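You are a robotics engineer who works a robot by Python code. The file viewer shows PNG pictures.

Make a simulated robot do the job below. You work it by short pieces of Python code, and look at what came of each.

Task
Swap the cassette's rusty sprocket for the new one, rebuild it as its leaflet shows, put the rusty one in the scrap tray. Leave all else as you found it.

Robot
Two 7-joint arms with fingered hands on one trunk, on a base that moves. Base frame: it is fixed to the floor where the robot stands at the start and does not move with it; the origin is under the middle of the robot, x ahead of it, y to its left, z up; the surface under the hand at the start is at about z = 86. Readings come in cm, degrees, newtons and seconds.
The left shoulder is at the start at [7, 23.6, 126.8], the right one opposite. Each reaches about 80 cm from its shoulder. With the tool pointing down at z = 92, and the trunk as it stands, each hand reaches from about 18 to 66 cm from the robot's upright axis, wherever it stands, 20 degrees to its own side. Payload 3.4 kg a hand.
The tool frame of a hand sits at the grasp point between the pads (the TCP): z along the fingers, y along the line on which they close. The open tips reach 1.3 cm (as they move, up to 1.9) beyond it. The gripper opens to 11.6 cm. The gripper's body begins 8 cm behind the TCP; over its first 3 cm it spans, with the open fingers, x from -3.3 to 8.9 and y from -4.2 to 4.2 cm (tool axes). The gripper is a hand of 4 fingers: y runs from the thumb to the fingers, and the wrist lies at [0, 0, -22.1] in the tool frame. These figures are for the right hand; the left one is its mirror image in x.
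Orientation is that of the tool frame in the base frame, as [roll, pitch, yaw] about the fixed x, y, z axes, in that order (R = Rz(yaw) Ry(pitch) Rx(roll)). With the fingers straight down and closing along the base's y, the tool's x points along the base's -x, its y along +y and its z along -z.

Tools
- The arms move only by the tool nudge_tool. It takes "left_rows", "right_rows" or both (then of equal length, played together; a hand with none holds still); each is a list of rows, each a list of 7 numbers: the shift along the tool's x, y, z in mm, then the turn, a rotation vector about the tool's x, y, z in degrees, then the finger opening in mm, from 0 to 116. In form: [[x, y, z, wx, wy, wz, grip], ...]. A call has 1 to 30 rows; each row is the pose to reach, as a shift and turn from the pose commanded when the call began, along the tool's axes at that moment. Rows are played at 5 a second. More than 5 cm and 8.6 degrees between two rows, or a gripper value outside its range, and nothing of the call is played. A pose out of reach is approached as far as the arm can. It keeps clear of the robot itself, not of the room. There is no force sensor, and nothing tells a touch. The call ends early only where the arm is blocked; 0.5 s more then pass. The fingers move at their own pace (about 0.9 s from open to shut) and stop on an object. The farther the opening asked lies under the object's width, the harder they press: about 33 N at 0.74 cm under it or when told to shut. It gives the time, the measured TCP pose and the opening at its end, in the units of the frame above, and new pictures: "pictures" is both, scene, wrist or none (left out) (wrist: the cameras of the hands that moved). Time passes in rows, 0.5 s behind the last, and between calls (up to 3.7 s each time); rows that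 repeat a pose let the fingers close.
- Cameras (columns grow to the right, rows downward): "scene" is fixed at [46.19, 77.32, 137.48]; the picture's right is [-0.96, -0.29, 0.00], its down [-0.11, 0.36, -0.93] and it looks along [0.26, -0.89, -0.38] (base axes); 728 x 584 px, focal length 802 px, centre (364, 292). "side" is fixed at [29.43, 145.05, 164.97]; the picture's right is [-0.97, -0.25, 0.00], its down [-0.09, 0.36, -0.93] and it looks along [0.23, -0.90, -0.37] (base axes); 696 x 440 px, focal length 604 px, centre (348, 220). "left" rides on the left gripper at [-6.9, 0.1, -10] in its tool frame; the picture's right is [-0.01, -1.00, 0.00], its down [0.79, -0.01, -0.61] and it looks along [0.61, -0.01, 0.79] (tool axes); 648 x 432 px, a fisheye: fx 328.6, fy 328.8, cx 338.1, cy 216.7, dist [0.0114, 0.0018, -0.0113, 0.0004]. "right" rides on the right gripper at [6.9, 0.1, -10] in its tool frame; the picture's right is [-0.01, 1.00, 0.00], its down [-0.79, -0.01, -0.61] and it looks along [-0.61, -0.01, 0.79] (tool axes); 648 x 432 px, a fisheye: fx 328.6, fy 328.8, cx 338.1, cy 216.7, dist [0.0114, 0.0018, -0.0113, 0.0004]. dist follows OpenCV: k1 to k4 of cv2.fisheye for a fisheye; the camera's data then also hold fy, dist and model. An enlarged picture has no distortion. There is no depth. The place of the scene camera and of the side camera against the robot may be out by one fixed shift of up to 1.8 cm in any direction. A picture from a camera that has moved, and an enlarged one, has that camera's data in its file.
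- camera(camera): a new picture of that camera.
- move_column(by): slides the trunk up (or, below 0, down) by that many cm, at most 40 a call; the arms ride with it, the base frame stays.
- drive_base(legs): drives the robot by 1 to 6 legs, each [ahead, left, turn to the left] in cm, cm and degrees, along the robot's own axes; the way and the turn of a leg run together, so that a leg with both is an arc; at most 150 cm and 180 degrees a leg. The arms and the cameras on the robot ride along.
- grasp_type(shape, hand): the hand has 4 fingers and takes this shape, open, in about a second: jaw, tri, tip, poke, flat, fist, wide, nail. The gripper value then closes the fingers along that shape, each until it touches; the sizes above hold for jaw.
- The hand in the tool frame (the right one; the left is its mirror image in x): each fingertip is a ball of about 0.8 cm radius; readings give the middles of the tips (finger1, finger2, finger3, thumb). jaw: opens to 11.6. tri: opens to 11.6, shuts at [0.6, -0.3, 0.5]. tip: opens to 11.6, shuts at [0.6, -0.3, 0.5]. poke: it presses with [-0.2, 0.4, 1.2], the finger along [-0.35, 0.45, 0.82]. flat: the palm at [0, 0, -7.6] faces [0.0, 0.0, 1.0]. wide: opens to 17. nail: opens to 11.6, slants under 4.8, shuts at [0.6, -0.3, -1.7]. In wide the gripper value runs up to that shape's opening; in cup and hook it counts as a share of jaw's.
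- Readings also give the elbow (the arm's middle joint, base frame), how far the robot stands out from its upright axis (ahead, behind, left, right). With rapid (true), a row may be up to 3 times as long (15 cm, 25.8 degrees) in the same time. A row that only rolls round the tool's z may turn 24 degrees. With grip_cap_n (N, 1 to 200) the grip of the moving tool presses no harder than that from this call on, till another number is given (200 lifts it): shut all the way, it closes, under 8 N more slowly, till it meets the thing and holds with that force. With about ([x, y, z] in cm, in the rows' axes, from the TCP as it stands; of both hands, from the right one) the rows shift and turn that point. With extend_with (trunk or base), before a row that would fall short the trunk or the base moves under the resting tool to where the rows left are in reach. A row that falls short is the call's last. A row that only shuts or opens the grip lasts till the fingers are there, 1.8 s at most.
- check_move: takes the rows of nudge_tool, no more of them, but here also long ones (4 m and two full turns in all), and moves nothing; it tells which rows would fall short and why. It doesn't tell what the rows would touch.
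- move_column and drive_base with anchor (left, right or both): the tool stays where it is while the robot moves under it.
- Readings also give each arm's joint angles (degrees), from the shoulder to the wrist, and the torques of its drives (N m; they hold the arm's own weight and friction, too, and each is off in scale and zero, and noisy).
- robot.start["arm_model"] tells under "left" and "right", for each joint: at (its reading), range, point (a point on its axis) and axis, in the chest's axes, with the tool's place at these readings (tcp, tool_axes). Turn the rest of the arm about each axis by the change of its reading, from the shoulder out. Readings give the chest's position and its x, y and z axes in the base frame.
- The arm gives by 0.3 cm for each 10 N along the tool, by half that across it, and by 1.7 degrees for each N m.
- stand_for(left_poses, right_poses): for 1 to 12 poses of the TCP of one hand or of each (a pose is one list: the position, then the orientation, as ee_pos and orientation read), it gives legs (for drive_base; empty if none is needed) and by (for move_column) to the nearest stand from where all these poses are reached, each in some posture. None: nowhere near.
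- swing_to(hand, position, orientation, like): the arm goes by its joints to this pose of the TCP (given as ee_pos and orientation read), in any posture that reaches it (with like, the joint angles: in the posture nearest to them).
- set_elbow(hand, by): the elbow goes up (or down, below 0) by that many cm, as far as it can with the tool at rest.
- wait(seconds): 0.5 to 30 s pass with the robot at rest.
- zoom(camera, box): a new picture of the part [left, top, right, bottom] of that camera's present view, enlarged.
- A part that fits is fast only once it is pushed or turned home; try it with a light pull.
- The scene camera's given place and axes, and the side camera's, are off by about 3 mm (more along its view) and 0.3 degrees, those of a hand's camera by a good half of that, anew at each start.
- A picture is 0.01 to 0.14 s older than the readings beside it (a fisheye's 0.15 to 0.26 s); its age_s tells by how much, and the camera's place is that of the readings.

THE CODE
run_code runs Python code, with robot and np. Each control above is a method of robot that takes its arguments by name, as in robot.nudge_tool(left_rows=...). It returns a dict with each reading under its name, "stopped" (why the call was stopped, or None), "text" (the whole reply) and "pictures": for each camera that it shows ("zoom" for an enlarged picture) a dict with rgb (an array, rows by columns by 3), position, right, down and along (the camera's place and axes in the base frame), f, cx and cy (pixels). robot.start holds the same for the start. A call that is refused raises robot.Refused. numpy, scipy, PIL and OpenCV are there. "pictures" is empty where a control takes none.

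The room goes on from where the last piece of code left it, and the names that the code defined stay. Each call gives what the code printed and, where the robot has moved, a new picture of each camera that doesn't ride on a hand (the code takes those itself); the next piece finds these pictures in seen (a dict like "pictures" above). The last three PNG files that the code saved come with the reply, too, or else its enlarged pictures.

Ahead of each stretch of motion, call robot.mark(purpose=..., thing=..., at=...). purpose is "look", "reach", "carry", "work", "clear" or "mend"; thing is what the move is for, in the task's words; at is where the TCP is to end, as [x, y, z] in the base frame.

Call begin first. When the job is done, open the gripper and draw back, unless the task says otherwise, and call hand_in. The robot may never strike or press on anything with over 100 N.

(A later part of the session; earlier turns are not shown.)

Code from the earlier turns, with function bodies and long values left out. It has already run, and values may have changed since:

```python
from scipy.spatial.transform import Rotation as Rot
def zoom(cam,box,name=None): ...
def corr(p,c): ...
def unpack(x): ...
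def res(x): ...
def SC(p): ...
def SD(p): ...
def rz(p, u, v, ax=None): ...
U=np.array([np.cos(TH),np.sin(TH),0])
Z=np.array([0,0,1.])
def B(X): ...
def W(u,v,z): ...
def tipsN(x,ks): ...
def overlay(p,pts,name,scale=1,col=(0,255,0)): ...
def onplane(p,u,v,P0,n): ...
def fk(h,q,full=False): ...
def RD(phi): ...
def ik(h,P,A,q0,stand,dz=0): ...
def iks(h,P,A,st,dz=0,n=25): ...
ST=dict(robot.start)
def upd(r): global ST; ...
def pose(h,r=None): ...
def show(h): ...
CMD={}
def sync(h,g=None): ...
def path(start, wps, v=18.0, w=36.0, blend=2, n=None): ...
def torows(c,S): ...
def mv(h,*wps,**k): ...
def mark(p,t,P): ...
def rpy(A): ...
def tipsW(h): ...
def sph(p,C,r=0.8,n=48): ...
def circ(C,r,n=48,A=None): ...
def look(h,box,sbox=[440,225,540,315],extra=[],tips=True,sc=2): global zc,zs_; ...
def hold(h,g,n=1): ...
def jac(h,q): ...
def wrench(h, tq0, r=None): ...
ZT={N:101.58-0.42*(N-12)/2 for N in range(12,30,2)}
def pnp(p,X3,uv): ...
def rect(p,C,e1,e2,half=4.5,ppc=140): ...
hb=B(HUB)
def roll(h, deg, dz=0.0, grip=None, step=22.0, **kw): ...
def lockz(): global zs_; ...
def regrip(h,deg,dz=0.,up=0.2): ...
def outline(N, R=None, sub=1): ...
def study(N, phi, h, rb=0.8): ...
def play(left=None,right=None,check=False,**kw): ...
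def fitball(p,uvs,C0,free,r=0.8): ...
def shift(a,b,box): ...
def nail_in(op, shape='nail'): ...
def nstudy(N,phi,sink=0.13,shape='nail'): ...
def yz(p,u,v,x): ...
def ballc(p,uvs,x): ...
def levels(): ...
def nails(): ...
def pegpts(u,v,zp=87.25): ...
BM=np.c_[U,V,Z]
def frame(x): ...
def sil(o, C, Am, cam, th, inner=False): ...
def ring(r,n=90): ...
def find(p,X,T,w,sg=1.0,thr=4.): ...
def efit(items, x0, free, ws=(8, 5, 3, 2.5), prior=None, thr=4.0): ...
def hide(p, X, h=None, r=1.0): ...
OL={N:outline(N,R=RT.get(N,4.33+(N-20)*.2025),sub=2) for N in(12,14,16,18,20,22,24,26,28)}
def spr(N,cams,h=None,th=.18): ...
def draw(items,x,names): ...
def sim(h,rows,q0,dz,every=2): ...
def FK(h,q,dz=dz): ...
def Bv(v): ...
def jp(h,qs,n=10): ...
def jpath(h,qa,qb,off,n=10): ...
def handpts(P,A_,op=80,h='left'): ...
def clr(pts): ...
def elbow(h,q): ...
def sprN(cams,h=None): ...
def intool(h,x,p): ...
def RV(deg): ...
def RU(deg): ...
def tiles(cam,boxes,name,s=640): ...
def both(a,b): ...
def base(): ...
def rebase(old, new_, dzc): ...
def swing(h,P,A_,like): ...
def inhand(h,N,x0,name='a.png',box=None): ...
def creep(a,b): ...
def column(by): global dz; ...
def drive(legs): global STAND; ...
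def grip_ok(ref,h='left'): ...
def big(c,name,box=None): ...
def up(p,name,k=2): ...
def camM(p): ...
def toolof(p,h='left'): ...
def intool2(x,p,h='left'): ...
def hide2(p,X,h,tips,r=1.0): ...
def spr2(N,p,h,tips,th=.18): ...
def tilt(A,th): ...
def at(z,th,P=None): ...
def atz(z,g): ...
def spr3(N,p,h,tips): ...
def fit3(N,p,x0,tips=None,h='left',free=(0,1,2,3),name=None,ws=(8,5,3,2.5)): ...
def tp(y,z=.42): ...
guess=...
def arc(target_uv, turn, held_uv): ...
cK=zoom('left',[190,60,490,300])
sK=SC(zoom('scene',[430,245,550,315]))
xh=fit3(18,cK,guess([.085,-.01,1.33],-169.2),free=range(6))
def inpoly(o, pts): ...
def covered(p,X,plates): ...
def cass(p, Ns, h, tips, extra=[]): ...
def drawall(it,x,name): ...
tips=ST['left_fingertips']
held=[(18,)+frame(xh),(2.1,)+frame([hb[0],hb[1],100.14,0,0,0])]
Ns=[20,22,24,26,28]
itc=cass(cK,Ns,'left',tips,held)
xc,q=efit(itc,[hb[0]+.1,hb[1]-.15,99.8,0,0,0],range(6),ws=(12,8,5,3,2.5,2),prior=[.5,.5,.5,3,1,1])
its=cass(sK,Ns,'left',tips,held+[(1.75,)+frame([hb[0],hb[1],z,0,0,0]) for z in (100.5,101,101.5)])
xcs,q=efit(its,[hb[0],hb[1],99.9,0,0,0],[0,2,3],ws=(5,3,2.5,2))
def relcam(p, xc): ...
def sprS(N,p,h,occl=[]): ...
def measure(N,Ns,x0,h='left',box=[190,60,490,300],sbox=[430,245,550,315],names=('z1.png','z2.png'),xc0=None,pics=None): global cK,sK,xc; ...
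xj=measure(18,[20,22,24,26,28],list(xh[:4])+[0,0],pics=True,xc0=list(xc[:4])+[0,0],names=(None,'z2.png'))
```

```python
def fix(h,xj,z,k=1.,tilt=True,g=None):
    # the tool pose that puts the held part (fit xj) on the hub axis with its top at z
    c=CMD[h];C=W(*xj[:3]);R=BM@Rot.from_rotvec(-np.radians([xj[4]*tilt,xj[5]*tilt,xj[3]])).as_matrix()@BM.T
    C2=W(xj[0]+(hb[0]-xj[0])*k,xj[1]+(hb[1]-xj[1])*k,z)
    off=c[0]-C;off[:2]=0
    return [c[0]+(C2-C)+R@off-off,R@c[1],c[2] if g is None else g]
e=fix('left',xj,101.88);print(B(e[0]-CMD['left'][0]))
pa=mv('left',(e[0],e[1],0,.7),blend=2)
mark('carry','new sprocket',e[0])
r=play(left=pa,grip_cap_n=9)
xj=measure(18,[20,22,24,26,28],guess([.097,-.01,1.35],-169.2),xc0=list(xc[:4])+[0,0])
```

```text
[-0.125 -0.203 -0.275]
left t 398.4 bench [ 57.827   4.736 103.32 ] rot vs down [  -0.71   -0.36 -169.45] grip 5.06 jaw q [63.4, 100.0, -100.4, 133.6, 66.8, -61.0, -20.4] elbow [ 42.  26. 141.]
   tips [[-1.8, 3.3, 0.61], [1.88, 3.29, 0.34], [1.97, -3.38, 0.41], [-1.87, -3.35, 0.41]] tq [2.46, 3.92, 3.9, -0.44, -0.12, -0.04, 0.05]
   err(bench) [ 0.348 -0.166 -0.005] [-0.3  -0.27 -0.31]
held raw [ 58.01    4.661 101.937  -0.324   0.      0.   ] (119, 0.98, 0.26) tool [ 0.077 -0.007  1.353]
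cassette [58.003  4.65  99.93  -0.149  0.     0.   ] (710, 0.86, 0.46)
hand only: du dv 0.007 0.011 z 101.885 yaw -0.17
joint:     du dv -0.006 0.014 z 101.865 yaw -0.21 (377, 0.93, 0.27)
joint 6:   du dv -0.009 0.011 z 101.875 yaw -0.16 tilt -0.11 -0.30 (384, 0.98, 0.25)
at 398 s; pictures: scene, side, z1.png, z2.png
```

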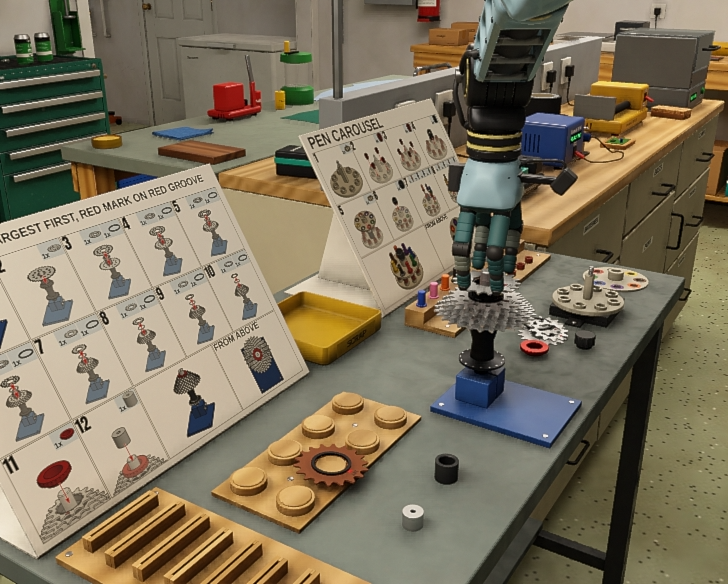

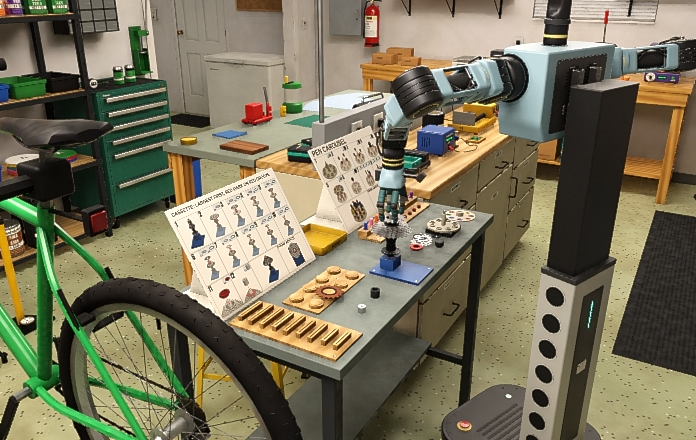

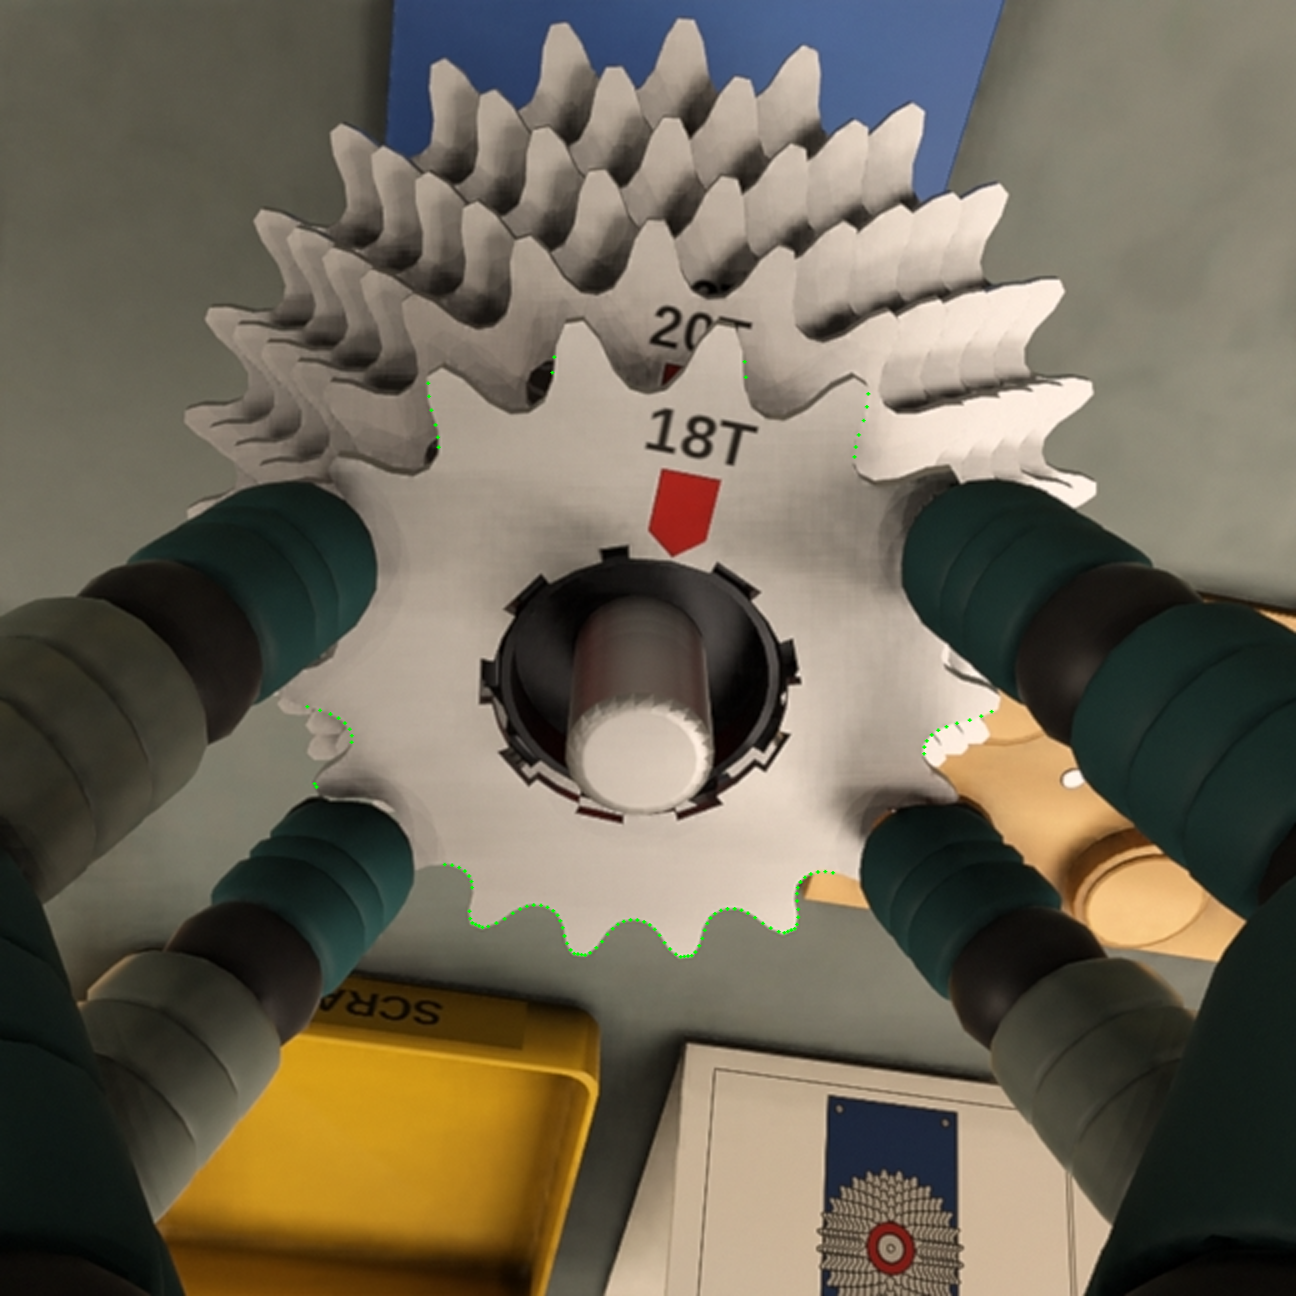

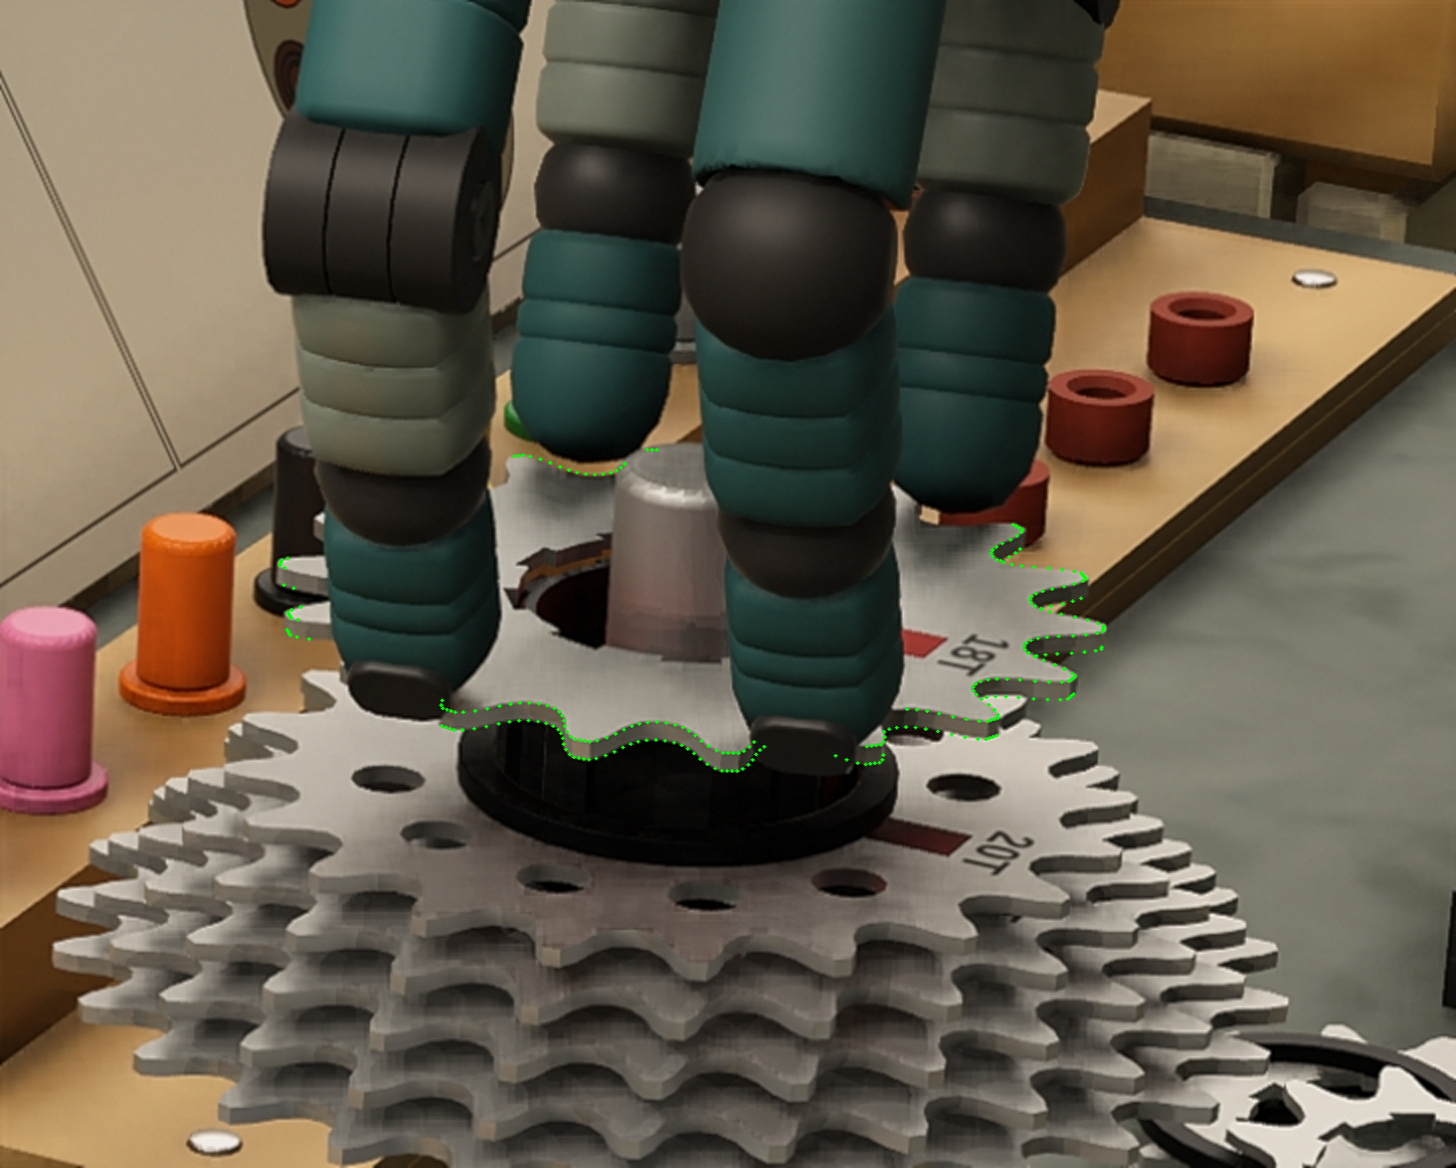

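```python
tq0=np.array(ST['left_joint torques'])
c=CMD['left'];pa=mv('left',(c[0]-Z*.6,c[1],0,.7),blend=2)
mark('carry','new sprocket',c[0]-Z*1.6)
r=play(left=pa,grip_cap_n=9);print(wrench('left',tq0))
xj=measure(18,[20,22,24,26,28],guess([.09,-.01,1.33],-169.2),xc0=list(xc[:4])+[0,0])
```

```text
left t 400.1 bench [ 57.791   4.829 102.65 ] rot vs down [  -0.91    0.21 -169.35] grip 5.06 jaw q [62.8, 98.9, -100.8, 132.9, 65.9, -60.7, -19.5] elbow [ 43.  26. 141.]
   tips [[-1.8, 3.3, 0.61], [1.88, 3.29, 0.34], [1.97, -3.38, 0.41], [-1.91, -3.36, 0.48]] tq [1.12, 3.93, 3.19, 0.98, 0.28, -0.26, 0.0]
   err(bench) [ 0.311 -0.073 -0.075] [ 0.11 -0.2  -0.22]
[-3.21 -1.69  1.14  0.09 -0.16 -0.06]
held raw [ 57.941   4.752 101.321  -0.142   0.      0.   ] (118, 0.96, 0.25) tool [ 0.067 -0.016  1.347]
cassette [57.992  4.756 99.894  0.009  0.     0.   ] (714, 0.84, 0.48)
hand only: du dv -0.051 -0.004 z 101.305 yaw -0.15
joint:     du dv -0.030 0.004 z 101.258 yaw -0.25 (354, 0.95, 0.26)
joint 6:   du dv -0.026 0.000 z 101.255 yaw -0.13 tilt 0.18 -0.18 (360, 0.97, 0.25)
at 400 s; pictures: scene, side, z1.png, z2.png
```

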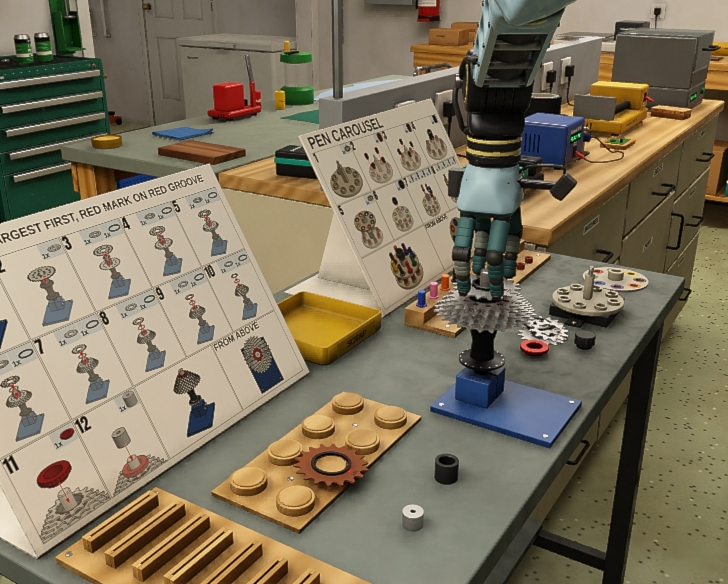

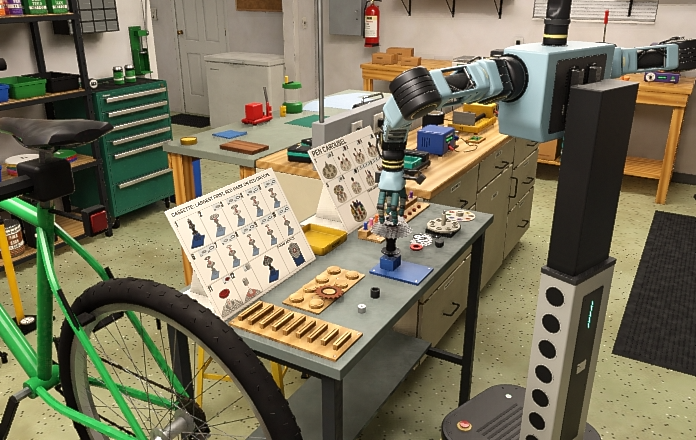

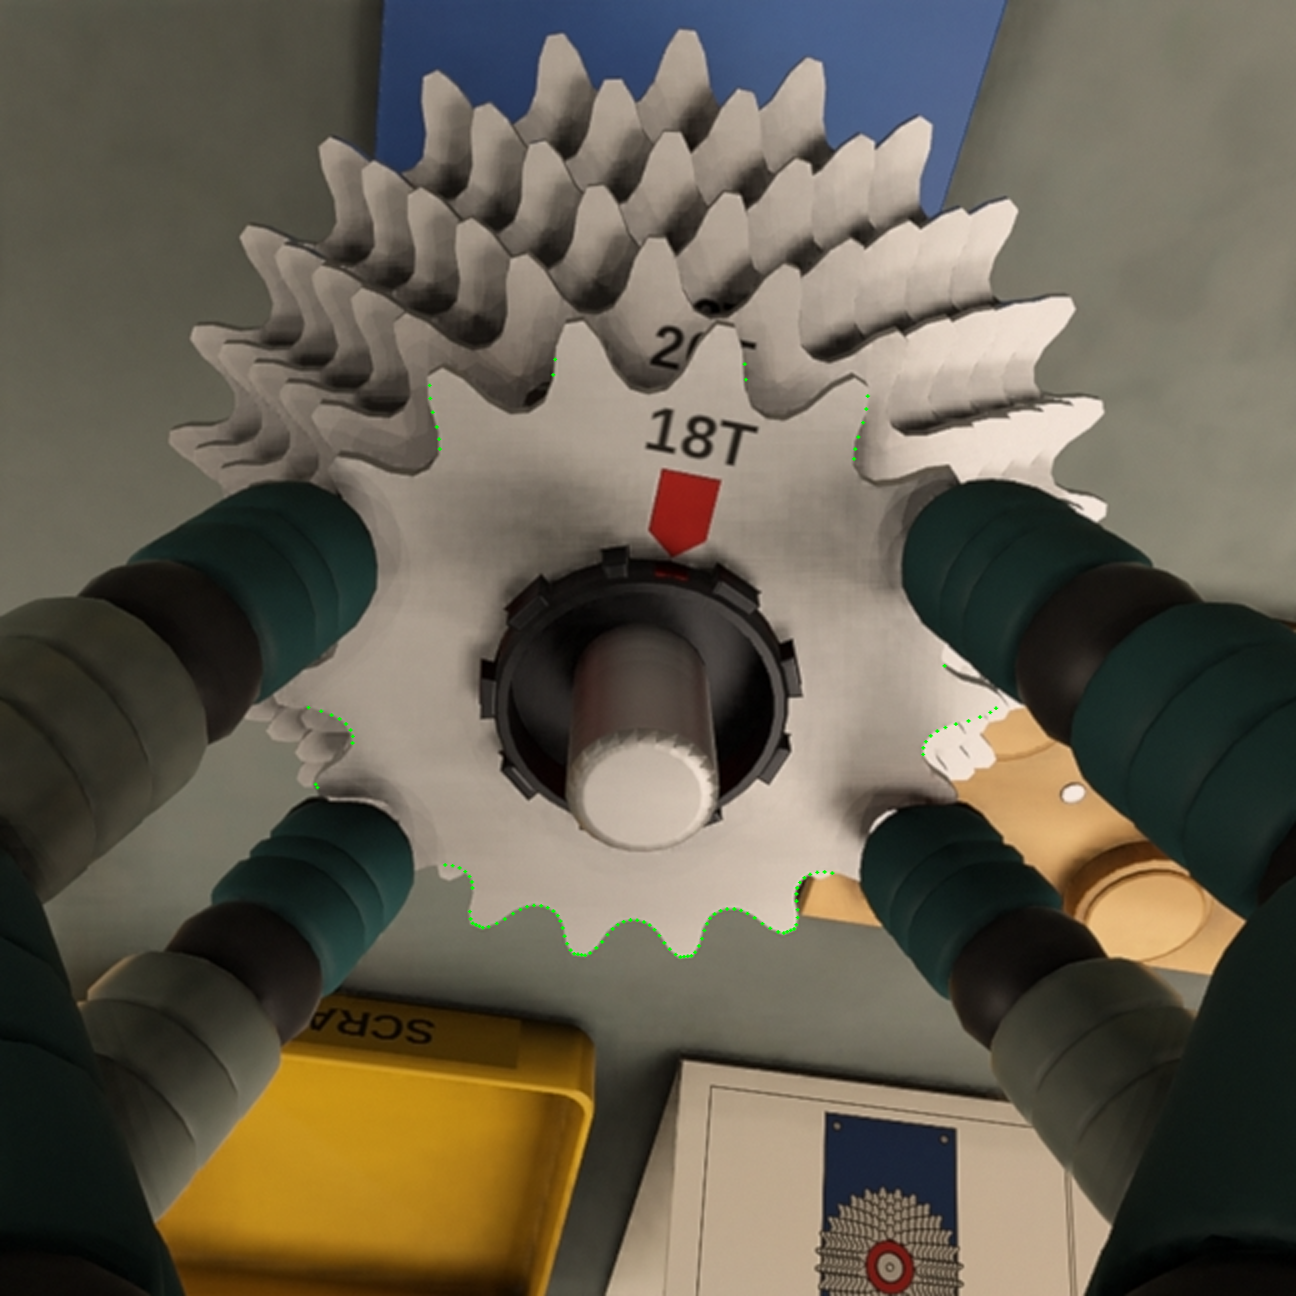

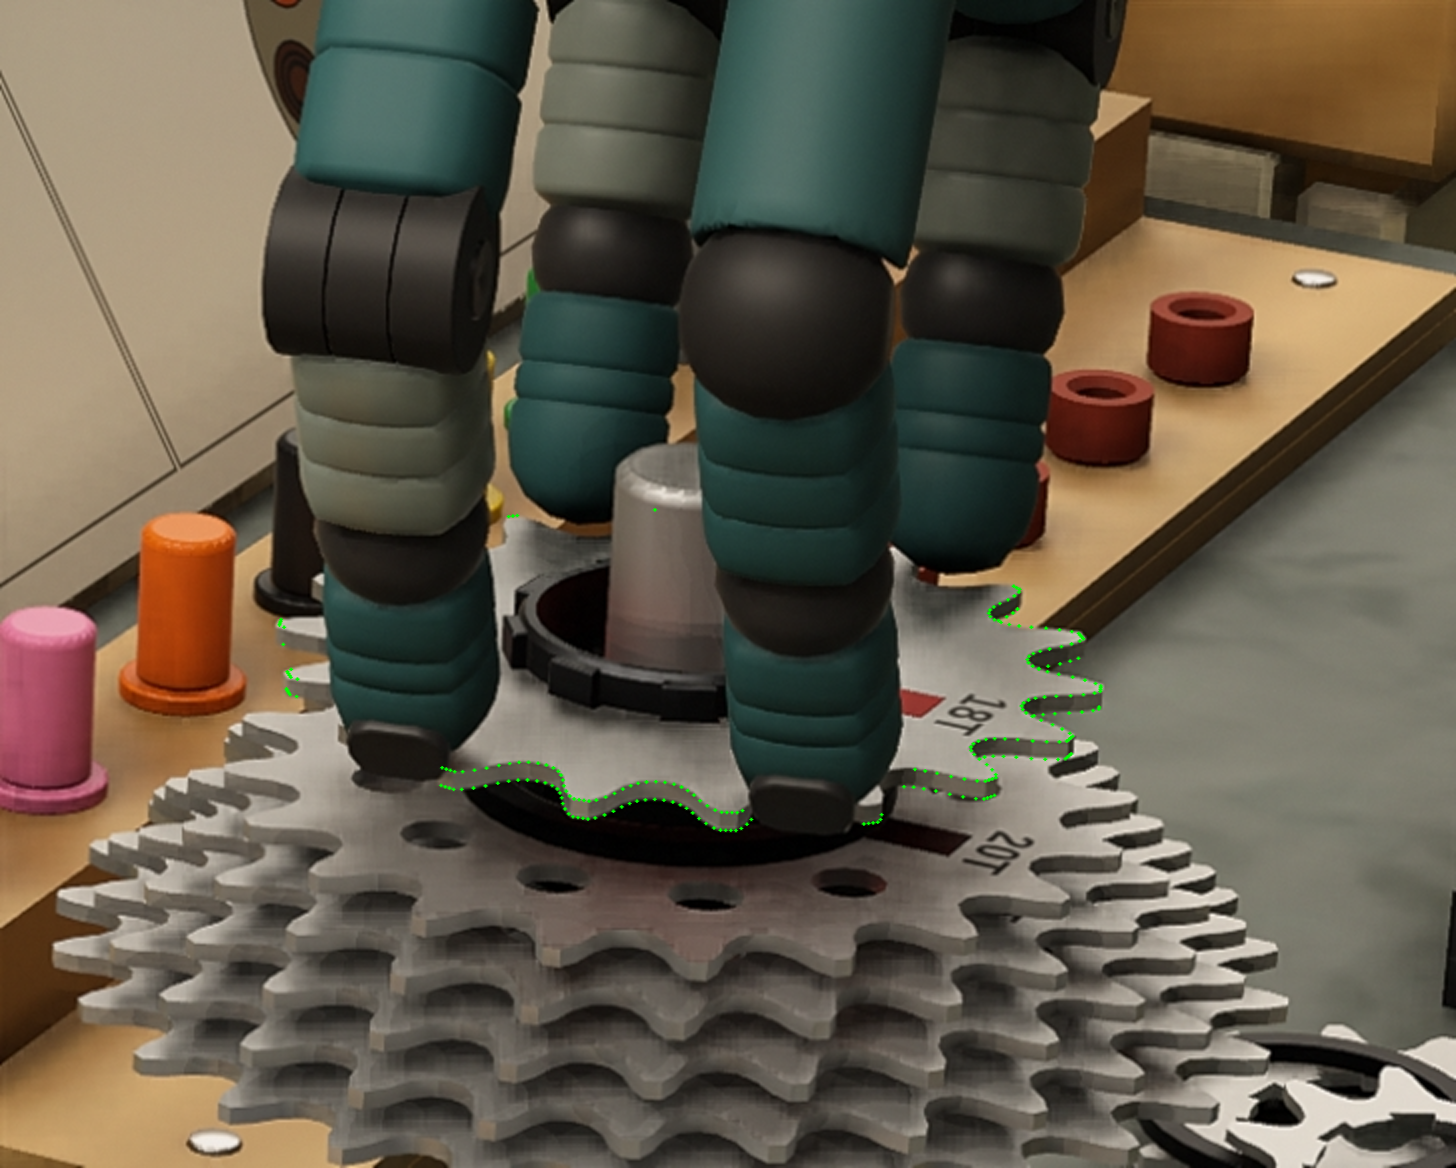

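```python
c=CMD['left'];pa=mv('left',(c[0]-Z*1.2+U*.02,c[1],0,1.2),blend=2)
mark('carry','new sprocket',pa[-1][0])
r=play(left=pa,grip_cap_n=9);print(wrench('left',tq0))
xj=measure(18,[20,22,24,26,28],guess([.08,-.01,1.25],-169.2),xc0=list(xc[:4])+[0,0])
```

```text
left t 401.7 bench [ 57.83    4.799 101.61 ] rot vs down [  -0.93    0.36 -169.35] grip 5.06 jaw q [61.9, 97.4, -101.5, 131.4, 64.8, -59.4, -18.9] elbow [ 43.  26. 141.]
   tips [[-1.8, 3.3, 0.61], [1.88, 3.29, 0.34], [1.97, -3.38, 0.41], [-1.91, -3.36, 0.48]] tq [1.47, 3.57, 2.76, 0.01, 0.05, 0.07, -0.06]
   err(bench) [ 0.331 -0.103  0.085] [ 0.21 -0.21 -0.22]
[-1.05 -1.12 -3.34 -0.02 -0.1  -0.1 ]
held raw [ 57.916   4.701 100.283  -0.287   0.      0.   ] (71, 0.87, 0.28) tool [ 0.098 -0.015  1.371]
cassette [57.926  4.697 99.861 -0.046  0.     0.   ] (797, 0.9, 0.3)
hand only: du dv -0.011 0.004 z 100.299 yaw -0.24
joint:     du dv -0.031 -0.007 z 100.298 yaw -0.49 (291, 0.91, 0.3)
joint 6:   du dv -0.026 -0.000 z 100.297 yaw -0.27 tilt 0.24 -0.17 (296, 0.96, 0.24)
at 402 s; pictures: scene, side, z1.png, z2.png
```

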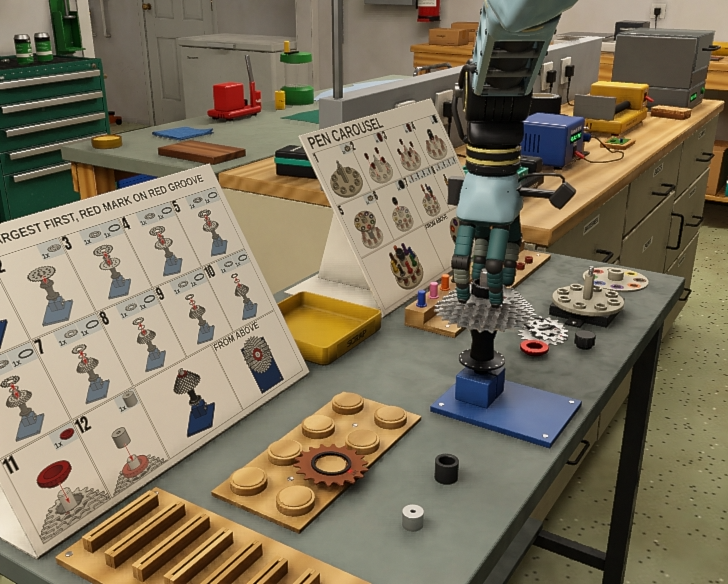

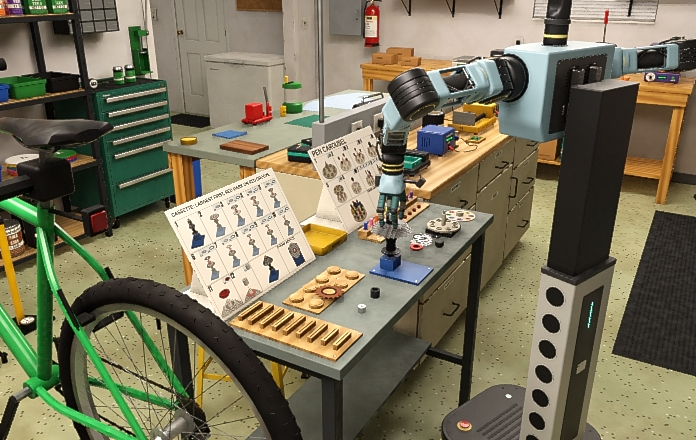

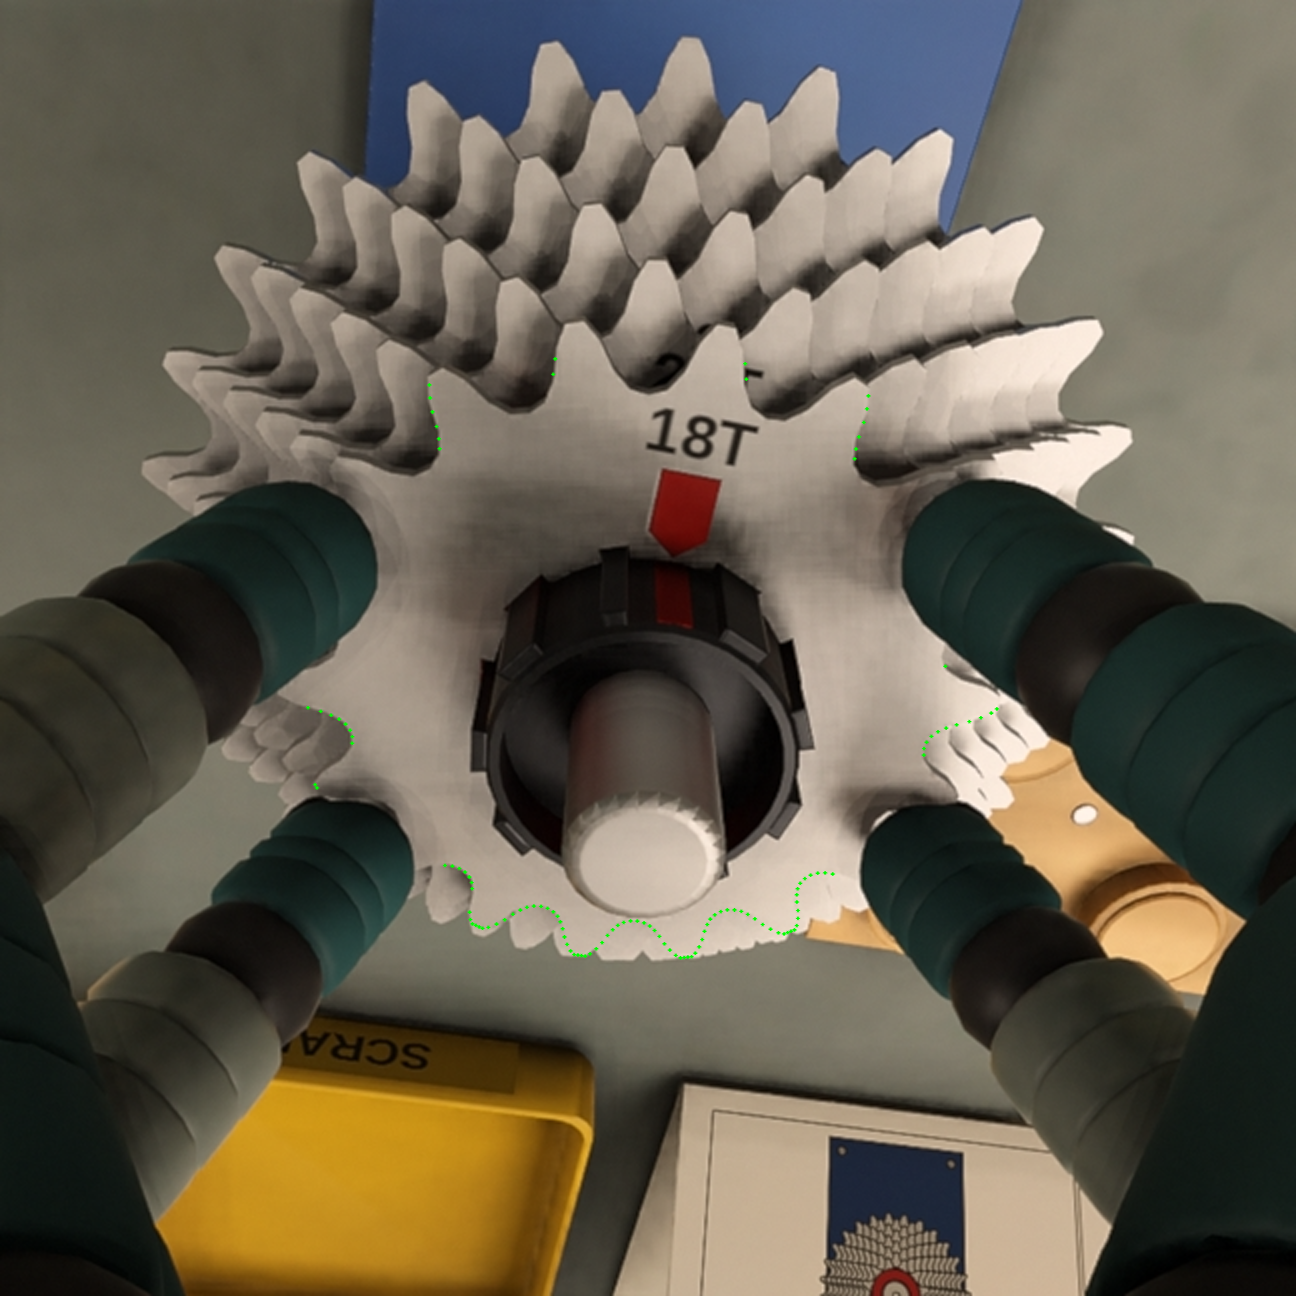

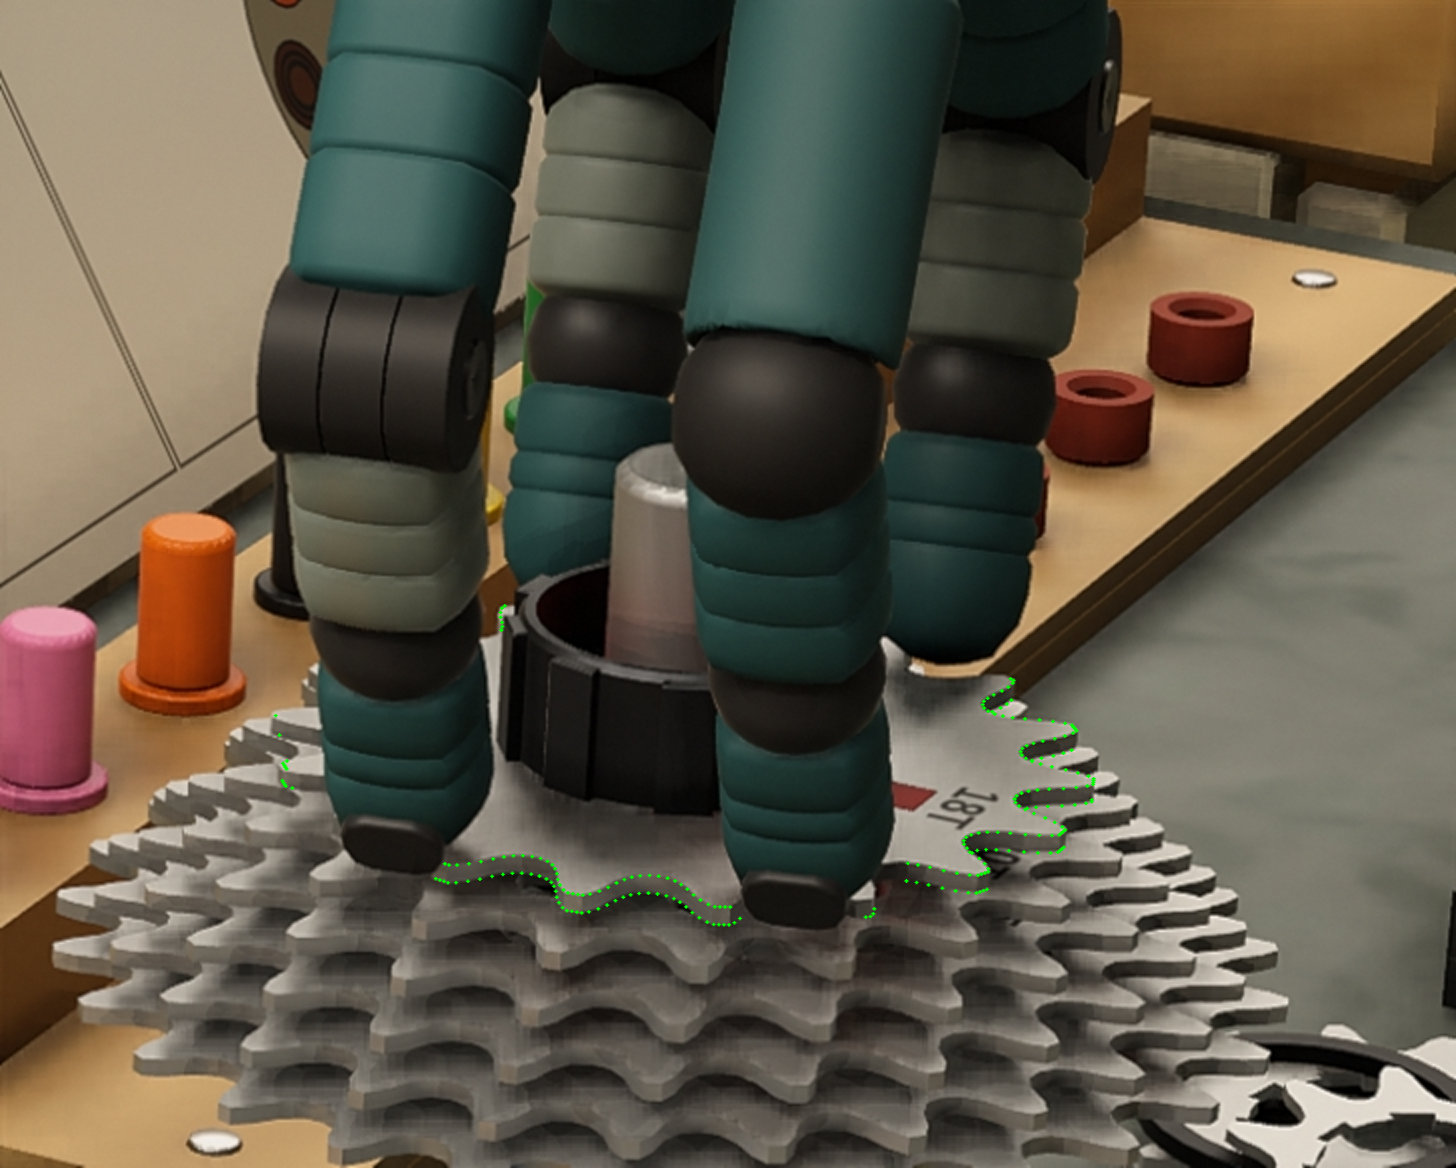

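```python
c=CMD['left'];P=c[0].copy();A=c[1].copy()
pa=[[P,A,56],[P+Z*.15,A,60]];st=pa[-1]
pa+=path(st,[(P+Z*4.0,A,60,9),(W(57.3,-8,103),RD(185),70),(W(56.5,-16.5,94),RD(180),80)],v=16,w=36,blend=2)
cm=play(left=pa,check=True);print(len(pa),cm)
if cm.startswith('every'):
    mark('clear','new sprocket',P+Z*4)
    r=play(left=pa,grip_cap_n=9)
    cP=zoom('left',[230,20,450,240]);up(cP,'z1.png');cP['hand']=True
    sP1=SC(zoom('scene',[510,305,590,365]));up(sP1,'z2.png')
    sh=SC(zoom('scene',[430,245,550,315]));up(sh,'z3.png')
```

```text
14 every row is in reach
left fingertips at the last pose, as now bent (base frame): [[47.5, -33.9, 93.5], [51.2, -34.9, 93.6], [53.0, -28.4, 93.6], [49.3, -27.5, 93.5]]
left t 406.1 bench [ 56.866 -16.655  93.88 ] rot vs down [   0.     -0.16 -179.75] grip 7.98 jaw q [56.2, 48.3, -100.5, 114.1, 52.5, -68.7, 5.3] elbow [ 57.  11. 129.]
   tips [[-1.8, 4.71, 0.59], [1.84, 4.82, 0.44], [1.95, -4.78, 0.55], [-1.85, -4.83, 0.51]] tq [7.54, 2.88, 4.31, 1.83, -0.16, -0.1, -0.07]
   err(bench) [ 0.366 -0.155 -0.12 ] [-0.1   0.03  0.25]
at 406 s; pictures: scene, side, z1.png, z2.png, z3.png
```

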